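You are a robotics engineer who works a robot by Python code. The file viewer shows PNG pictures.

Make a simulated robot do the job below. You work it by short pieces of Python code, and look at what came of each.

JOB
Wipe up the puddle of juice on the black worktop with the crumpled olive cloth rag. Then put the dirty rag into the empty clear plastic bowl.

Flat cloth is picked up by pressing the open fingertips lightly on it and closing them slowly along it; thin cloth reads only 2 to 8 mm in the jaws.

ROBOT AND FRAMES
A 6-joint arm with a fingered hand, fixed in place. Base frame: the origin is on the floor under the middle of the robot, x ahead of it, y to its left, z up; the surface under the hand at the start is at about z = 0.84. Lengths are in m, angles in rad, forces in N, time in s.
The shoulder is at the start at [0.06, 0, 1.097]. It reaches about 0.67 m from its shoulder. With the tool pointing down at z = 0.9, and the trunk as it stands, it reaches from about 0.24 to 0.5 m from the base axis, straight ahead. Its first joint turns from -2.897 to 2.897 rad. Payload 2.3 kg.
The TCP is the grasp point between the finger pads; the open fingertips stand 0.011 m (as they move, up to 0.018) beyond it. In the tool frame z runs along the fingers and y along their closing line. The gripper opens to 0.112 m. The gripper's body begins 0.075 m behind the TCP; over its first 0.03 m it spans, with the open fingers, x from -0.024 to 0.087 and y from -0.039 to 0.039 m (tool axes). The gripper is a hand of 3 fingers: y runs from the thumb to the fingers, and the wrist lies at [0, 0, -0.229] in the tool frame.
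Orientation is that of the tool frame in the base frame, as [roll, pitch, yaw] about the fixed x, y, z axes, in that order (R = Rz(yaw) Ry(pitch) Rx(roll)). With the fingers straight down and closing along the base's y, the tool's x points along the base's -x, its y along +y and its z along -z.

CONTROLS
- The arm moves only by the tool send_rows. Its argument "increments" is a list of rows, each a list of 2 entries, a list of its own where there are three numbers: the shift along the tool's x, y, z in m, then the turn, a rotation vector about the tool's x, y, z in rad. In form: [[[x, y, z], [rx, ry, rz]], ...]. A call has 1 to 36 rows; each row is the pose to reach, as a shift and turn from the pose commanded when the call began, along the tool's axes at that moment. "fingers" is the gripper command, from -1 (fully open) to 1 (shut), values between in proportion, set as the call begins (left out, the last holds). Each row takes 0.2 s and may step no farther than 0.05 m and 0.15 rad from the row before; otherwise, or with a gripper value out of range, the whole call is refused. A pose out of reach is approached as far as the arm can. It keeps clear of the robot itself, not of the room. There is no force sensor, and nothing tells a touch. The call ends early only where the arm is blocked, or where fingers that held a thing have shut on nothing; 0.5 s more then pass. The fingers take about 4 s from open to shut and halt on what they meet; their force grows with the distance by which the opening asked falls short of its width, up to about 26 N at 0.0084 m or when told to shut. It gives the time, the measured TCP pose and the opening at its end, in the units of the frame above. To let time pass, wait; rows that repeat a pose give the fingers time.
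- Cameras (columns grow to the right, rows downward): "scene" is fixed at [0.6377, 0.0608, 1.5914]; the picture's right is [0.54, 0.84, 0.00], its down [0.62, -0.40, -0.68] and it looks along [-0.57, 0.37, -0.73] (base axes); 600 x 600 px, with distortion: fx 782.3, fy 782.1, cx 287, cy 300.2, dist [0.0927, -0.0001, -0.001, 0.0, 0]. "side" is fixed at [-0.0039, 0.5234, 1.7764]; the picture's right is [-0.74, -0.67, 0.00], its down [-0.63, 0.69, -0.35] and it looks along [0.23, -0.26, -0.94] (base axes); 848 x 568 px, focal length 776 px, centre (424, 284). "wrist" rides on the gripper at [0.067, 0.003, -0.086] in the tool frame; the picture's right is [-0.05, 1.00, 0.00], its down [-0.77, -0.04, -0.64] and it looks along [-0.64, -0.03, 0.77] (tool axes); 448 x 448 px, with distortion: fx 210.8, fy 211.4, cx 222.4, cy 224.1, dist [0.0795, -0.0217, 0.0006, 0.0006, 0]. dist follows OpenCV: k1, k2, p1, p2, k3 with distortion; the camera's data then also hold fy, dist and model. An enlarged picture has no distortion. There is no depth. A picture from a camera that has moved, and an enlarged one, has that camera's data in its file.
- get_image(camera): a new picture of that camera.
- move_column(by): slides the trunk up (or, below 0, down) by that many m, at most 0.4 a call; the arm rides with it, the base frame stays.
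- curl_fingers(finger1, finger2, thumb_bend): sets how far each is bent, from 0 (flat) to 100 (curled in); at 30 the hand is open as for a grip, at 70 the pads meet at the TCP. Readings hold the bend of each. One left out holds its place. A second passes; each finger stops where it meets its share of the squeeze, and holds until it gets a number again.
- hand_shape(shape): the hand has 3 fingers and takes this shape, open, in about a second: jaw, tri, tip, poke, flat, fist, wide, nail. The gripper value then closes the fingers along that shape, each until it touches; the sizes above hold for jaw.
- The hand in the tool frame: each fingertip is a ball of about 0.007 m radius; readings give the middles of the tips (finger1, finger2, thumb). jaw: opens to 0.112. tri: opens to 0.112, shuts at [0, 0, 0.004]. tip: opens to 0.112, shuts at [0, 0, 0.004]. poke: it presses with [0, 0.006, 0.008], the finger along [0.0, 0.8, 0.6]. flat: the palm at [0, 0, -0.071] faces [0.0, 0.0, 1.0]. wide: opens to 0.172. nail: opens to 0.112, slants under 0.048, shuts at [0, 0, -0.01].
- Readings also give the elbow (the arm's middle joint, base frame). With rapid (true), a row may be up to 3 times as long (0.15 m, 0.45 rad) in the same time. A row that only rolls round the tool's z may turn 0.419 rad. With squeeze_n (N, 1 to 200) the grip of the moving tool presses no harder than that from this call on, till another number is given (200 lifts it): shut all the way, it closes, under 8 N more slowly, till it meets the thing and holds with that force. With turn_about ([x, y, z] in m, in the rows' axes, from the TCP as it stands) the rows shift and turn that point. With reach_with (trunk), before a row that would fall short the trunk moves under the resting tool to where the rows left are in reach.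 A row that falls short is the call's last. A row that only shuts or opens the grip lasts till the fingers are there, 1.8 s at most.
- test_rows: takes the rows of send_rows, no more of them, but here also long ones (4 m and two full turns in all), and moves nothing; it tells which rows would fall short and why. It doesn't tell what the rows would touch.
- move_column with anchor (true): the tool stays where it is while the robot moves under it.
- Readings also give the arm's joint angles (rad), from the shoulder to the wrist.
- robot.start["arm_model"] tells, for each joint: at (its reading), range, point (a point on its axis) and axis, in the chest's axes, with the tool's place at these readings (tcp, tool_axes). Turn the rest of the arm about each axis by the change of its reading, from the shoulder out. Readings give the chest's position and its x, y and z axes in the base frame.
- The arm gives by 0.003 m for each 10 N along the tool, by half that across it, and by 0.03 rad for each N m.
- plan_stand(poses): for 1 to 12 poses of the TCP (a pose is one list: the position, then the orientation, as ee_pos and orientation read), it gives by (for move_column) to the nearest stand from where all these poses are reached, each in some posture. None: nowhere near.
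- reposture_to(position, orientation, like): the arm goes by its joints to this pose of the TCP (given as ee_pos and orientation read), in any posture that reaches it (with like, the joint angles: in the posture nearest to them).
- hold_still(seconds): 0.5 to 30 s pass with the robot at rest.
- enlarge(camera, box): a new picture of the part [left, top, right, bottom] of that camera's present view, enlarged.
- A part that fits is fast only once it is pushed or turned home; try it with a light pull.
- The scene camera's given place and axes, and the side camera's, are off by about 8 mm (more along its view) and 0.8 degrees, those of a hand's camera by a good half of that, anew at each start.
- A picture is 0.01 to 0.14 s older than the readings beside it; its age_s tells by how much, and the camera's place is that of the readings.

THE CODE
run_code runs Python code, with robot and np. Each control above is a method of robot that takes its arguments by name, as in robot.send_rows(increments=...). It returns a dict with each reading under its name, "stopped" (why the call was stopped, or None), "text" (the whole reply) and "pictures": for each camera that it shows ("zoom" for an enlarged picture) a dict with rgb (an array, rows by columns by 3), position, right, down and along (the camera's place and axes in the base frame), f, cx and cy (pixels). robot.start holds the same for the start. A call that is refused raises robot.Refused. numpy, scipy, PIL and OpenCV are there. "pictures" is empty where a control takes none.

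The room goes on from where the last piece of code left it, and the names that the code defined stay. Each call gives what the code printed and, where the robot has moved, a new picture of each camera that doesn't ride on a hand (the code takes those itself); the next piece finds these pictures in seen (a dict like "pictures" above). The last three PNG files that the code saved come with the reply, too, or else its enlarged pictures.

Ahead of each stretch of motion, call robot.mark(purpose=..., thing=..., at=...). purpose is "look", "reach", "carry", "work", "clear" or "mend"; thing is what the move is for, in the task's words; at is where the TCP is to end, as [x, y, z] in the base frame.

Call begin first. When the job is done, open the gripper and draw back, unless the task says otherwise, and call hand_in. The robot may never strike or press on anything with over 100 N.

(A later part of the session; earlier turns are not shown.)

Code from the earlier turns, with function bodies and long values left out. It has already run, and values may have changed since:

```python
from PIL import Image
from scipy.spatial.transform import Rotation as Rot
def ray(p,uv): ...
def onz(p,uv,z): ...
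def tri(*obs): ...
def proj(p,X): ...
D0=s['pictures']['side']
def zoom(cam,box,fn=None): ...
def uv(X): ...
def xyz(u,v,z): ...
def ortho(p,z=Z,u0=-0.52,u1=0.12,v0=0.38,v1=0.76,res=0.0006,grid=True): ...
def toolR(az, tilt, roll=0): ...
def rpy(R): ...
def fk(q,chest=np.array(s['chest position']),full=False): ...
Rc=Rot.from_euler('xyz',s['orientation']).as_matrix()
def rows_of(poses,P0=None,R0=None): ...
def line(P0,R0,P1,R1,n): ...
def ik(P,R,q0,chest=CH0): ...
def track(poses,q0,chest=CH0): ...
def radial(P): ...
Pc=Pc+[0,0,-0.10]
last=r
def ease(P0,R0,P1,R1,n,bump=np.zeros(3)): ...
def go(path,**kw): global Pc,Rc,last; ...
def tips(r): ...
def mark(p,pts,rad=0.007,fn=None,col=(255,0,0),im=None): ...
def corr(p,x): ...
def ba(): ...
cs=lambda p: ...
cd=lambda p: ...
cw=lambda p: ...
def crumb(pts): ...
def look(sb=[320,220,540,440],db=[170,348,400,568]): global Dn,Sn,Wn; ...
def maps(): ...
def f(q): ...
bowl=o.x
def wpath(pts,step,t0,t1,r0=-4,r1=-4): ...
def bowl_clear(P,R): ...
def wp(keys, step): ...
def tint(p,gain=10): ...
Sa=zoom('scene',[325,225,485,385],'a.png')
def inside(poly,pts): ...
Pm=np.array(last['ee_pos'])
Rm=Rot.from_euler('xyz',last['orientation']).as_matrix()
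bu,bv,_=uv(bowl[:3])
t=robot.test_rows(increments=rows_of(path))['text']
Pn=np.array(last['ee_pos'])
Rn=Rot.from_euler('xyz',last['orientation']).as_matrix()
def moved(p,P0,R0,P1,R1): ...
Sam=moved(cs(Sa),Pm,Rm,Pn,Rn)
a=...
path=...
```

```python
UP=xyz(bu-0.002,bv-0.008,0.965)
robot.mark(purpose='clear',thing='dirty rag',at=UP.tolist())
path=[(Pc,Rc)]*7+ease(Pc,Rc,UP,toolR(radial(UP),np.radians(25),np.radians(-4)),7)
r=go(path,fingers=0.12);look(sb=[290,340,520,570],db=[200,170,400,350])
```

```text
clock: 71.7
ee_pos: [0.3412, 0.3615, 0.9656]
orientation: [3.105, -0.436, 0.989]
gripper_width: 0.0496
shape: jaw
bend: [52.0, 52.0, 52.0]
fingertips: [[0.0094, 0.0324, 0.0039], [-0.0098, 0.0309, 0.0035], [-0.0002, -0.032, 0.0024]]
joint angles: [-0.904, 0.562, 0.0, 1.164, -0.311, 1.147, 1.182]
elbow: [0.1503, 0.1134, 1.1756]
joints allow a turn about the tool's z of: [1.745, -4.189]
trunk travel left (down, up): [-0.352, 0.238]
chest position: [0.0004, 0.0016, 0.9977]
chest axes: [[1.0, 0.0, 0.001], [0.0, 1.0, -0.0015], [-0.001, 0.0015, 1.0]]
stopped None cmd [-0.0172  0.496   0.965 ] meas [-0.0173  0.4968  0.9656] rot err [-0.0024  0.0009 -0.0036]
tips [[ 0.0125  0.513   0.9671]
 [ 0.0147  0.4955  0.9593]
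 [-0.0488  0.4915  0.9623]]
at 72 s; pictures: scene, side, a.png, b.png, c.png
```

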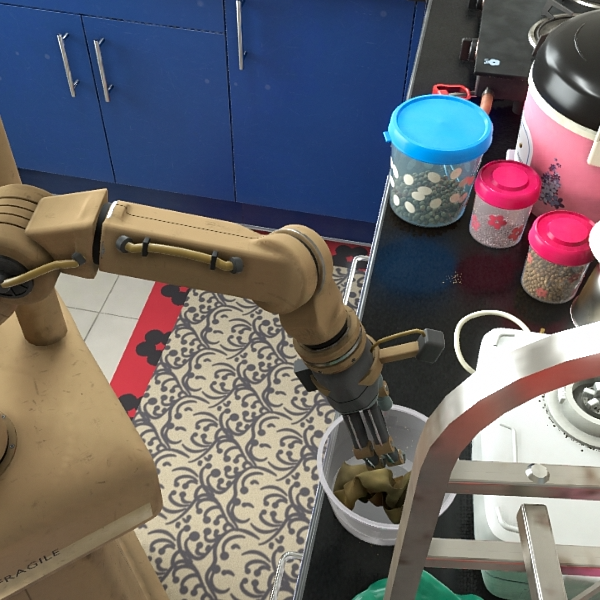

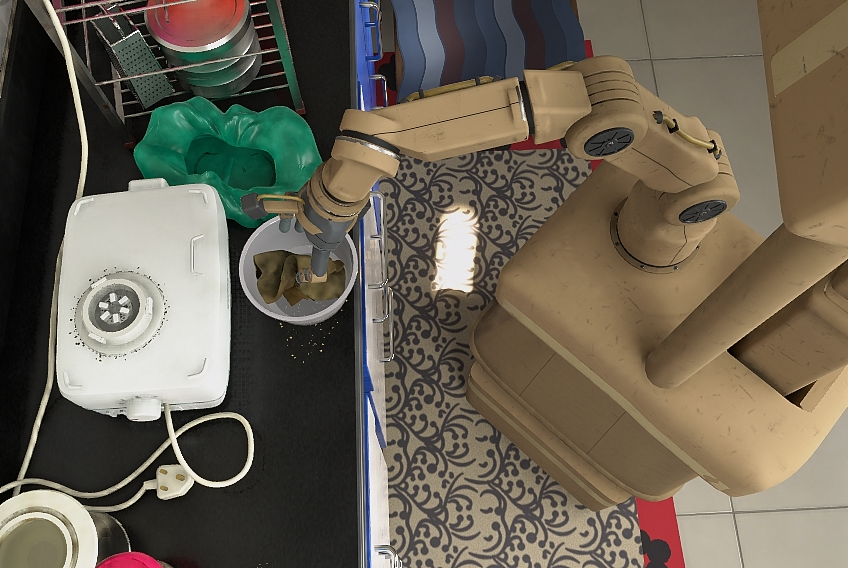

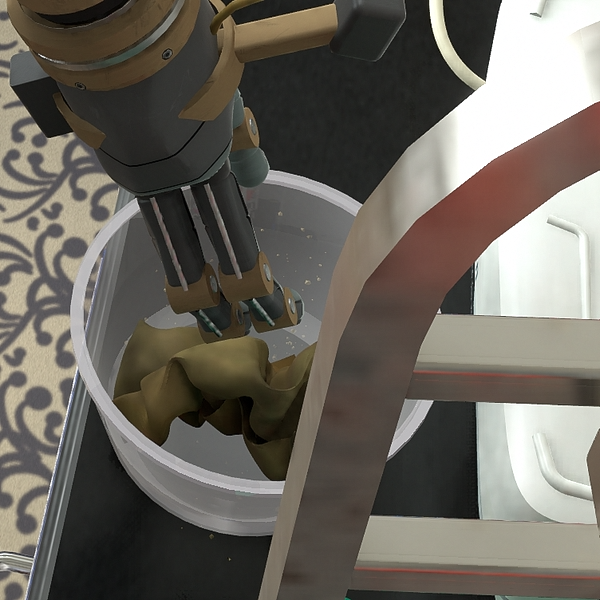

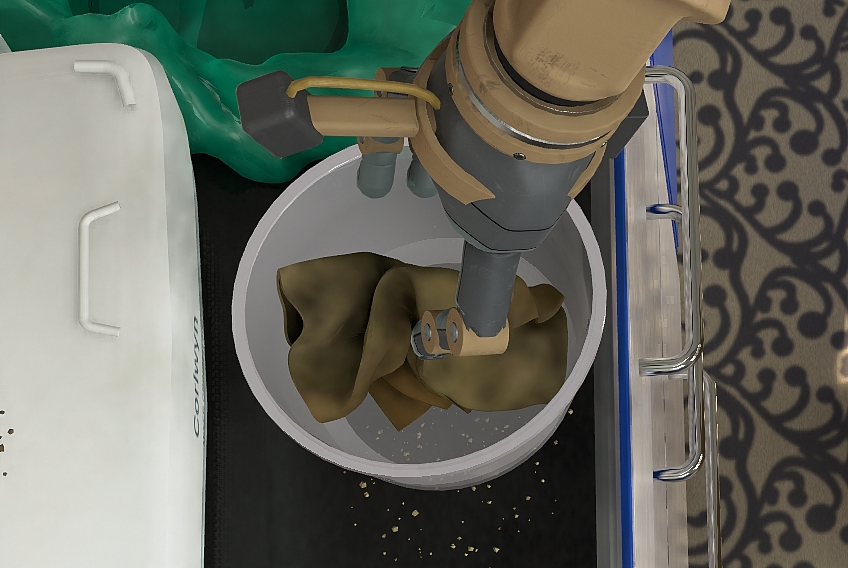

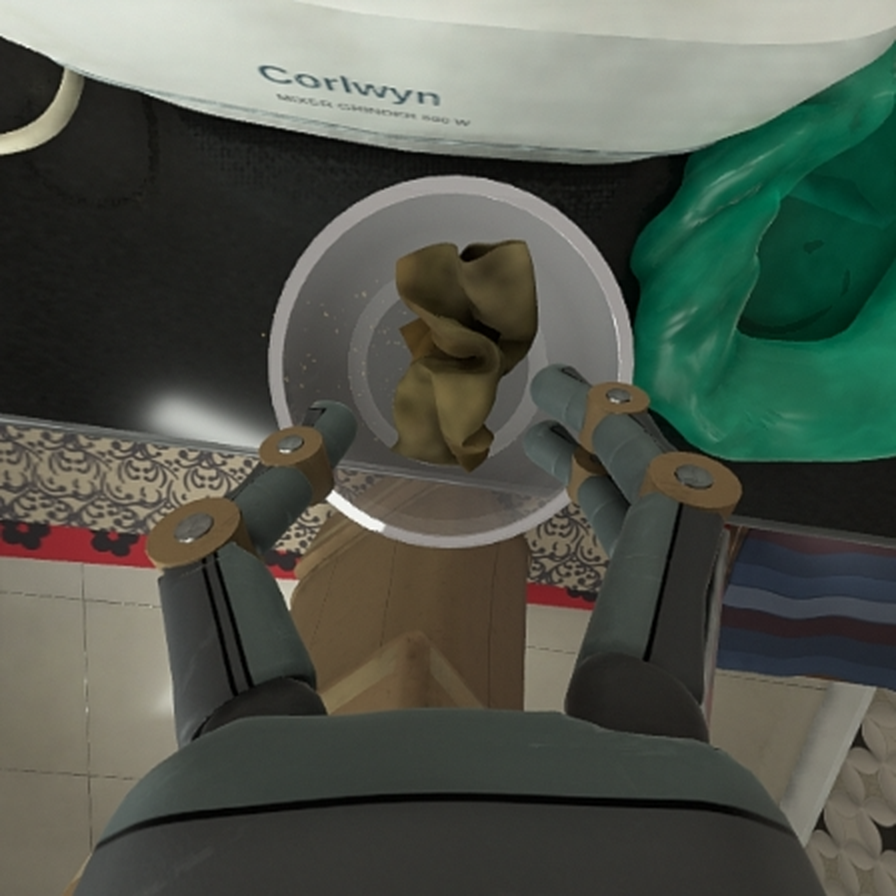

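```python
E=xyz(-0.005,0.39,1.05)
path=ease(Pc,Rc,E,toolR(radial(E),np.radians(25),np.radians(-4)),10,[0,0,0.01])
t=robot.test_rows(increments=rows_of(path))['text'];assert t.startswith('every'),t
robot.mark(purpose='clear',thing='dirty rag',at=E.tolist())
r=go(path,fingers=-1);look(sb=[250,250,560,560],db=[170,200,480,568])
S1=robot.get_image(camera='scene')['pictures']['scene'];D1=robot.get_image(camera='side')['pictures']['side']
d=np.clip(np.abs(D1['rgb'].astype(int)-D0['rgb']).max(2)*3,0,255).astype(np.uint8)
Image.fromarray(np.vstack([tint(cd(Dn))[:,:848],np.dstack([d]*3)])).save('c.png')
```

```text
clock: 74.0
ee_pos: [0.2765, 0.2784, 1.0497]
orientation: [3.105, -0.436, 0.99]
gripper_width: 0.1114
shape: jaw
bend: [30.0, 30.0, 29.0]
fingertips: [[0.0102, 0.0638, 0.0045], [-0.0092, 0.0627, 0.0038], [0.0, -0.064, 0.0033]]
joint angles: [-0.904, 0.061, 0.0, 1.503, -0.377, 1.344, 1.117]
elbow: [0.0868, 0.0343, 1.2235]
joints allow a turn about the tool's z of: [1.745, -4.014]
trunk travel left (down, up): [-0.352, 0.238]
chest position: [-0.0013, 0.0001, 0.9968]
chest axes: [[1.0, 0.0, 0.0014], [0.0, 1.0, -0.0011], [-0.0014, 0.0011, 1.0]]
stopped None cmd [-0.005  0.39   1.05 ] meas [-0.0037  0.3924  1.0497] rot err [-0.0037  0.0008 -0.0008]
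tips [[ 0.0567  0.4156  1.052 ]
 [ 0.0594  0.3979  1.0445]
 [-0.0666  0.3813  1.0446]]
at 74 s; pictures: scene, side, a.png, b.png, c.png
```

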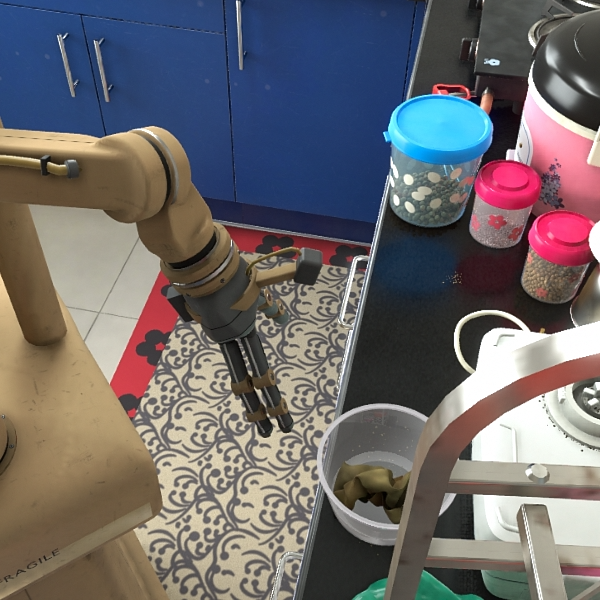

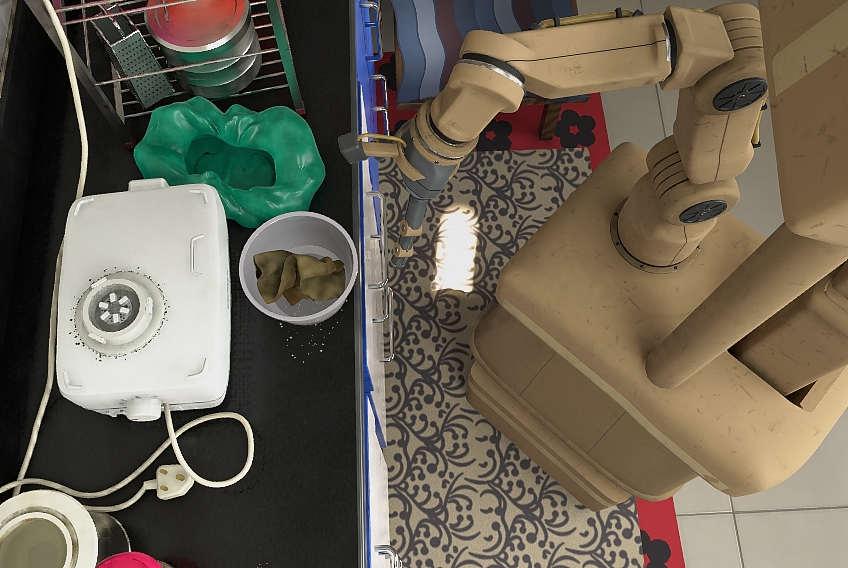

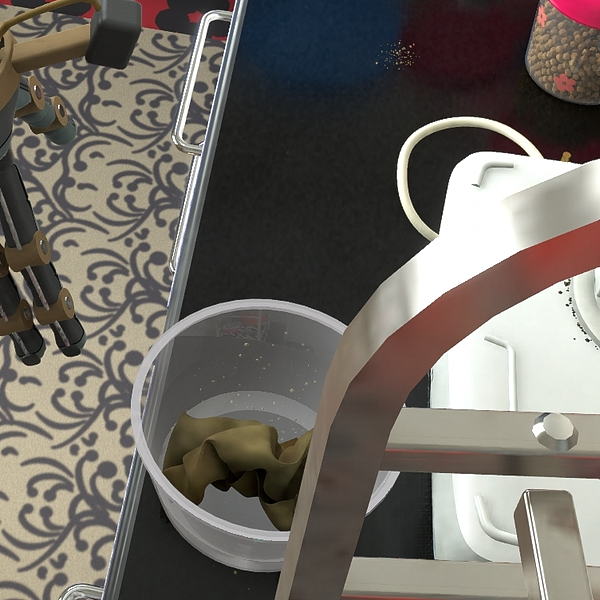

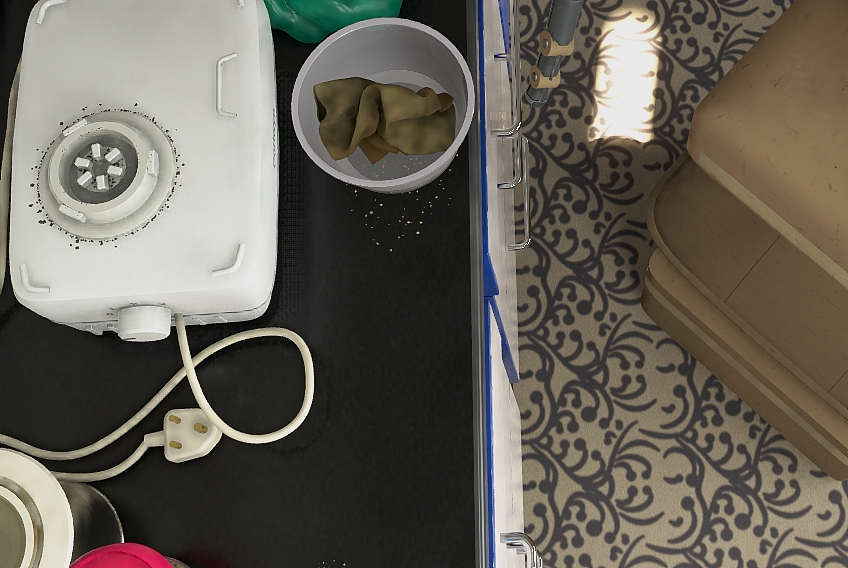

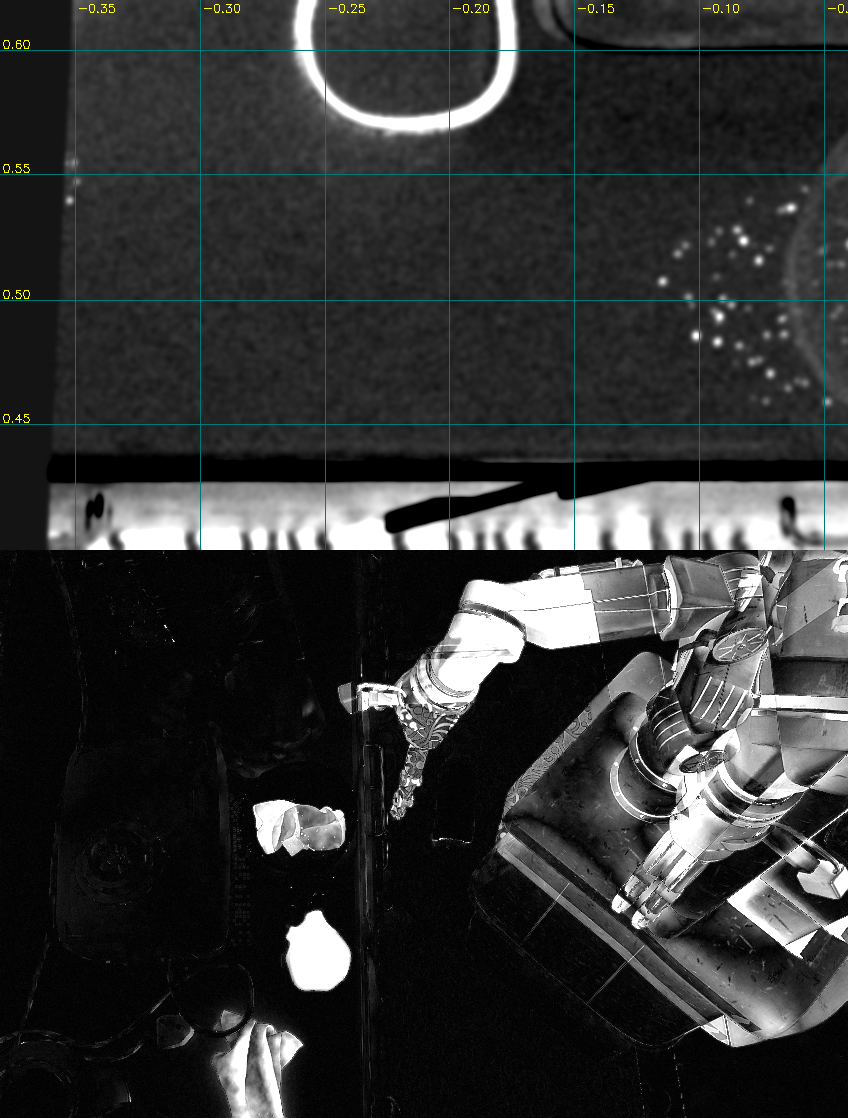

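Request:
hand_in()

```text
Handed in.
```

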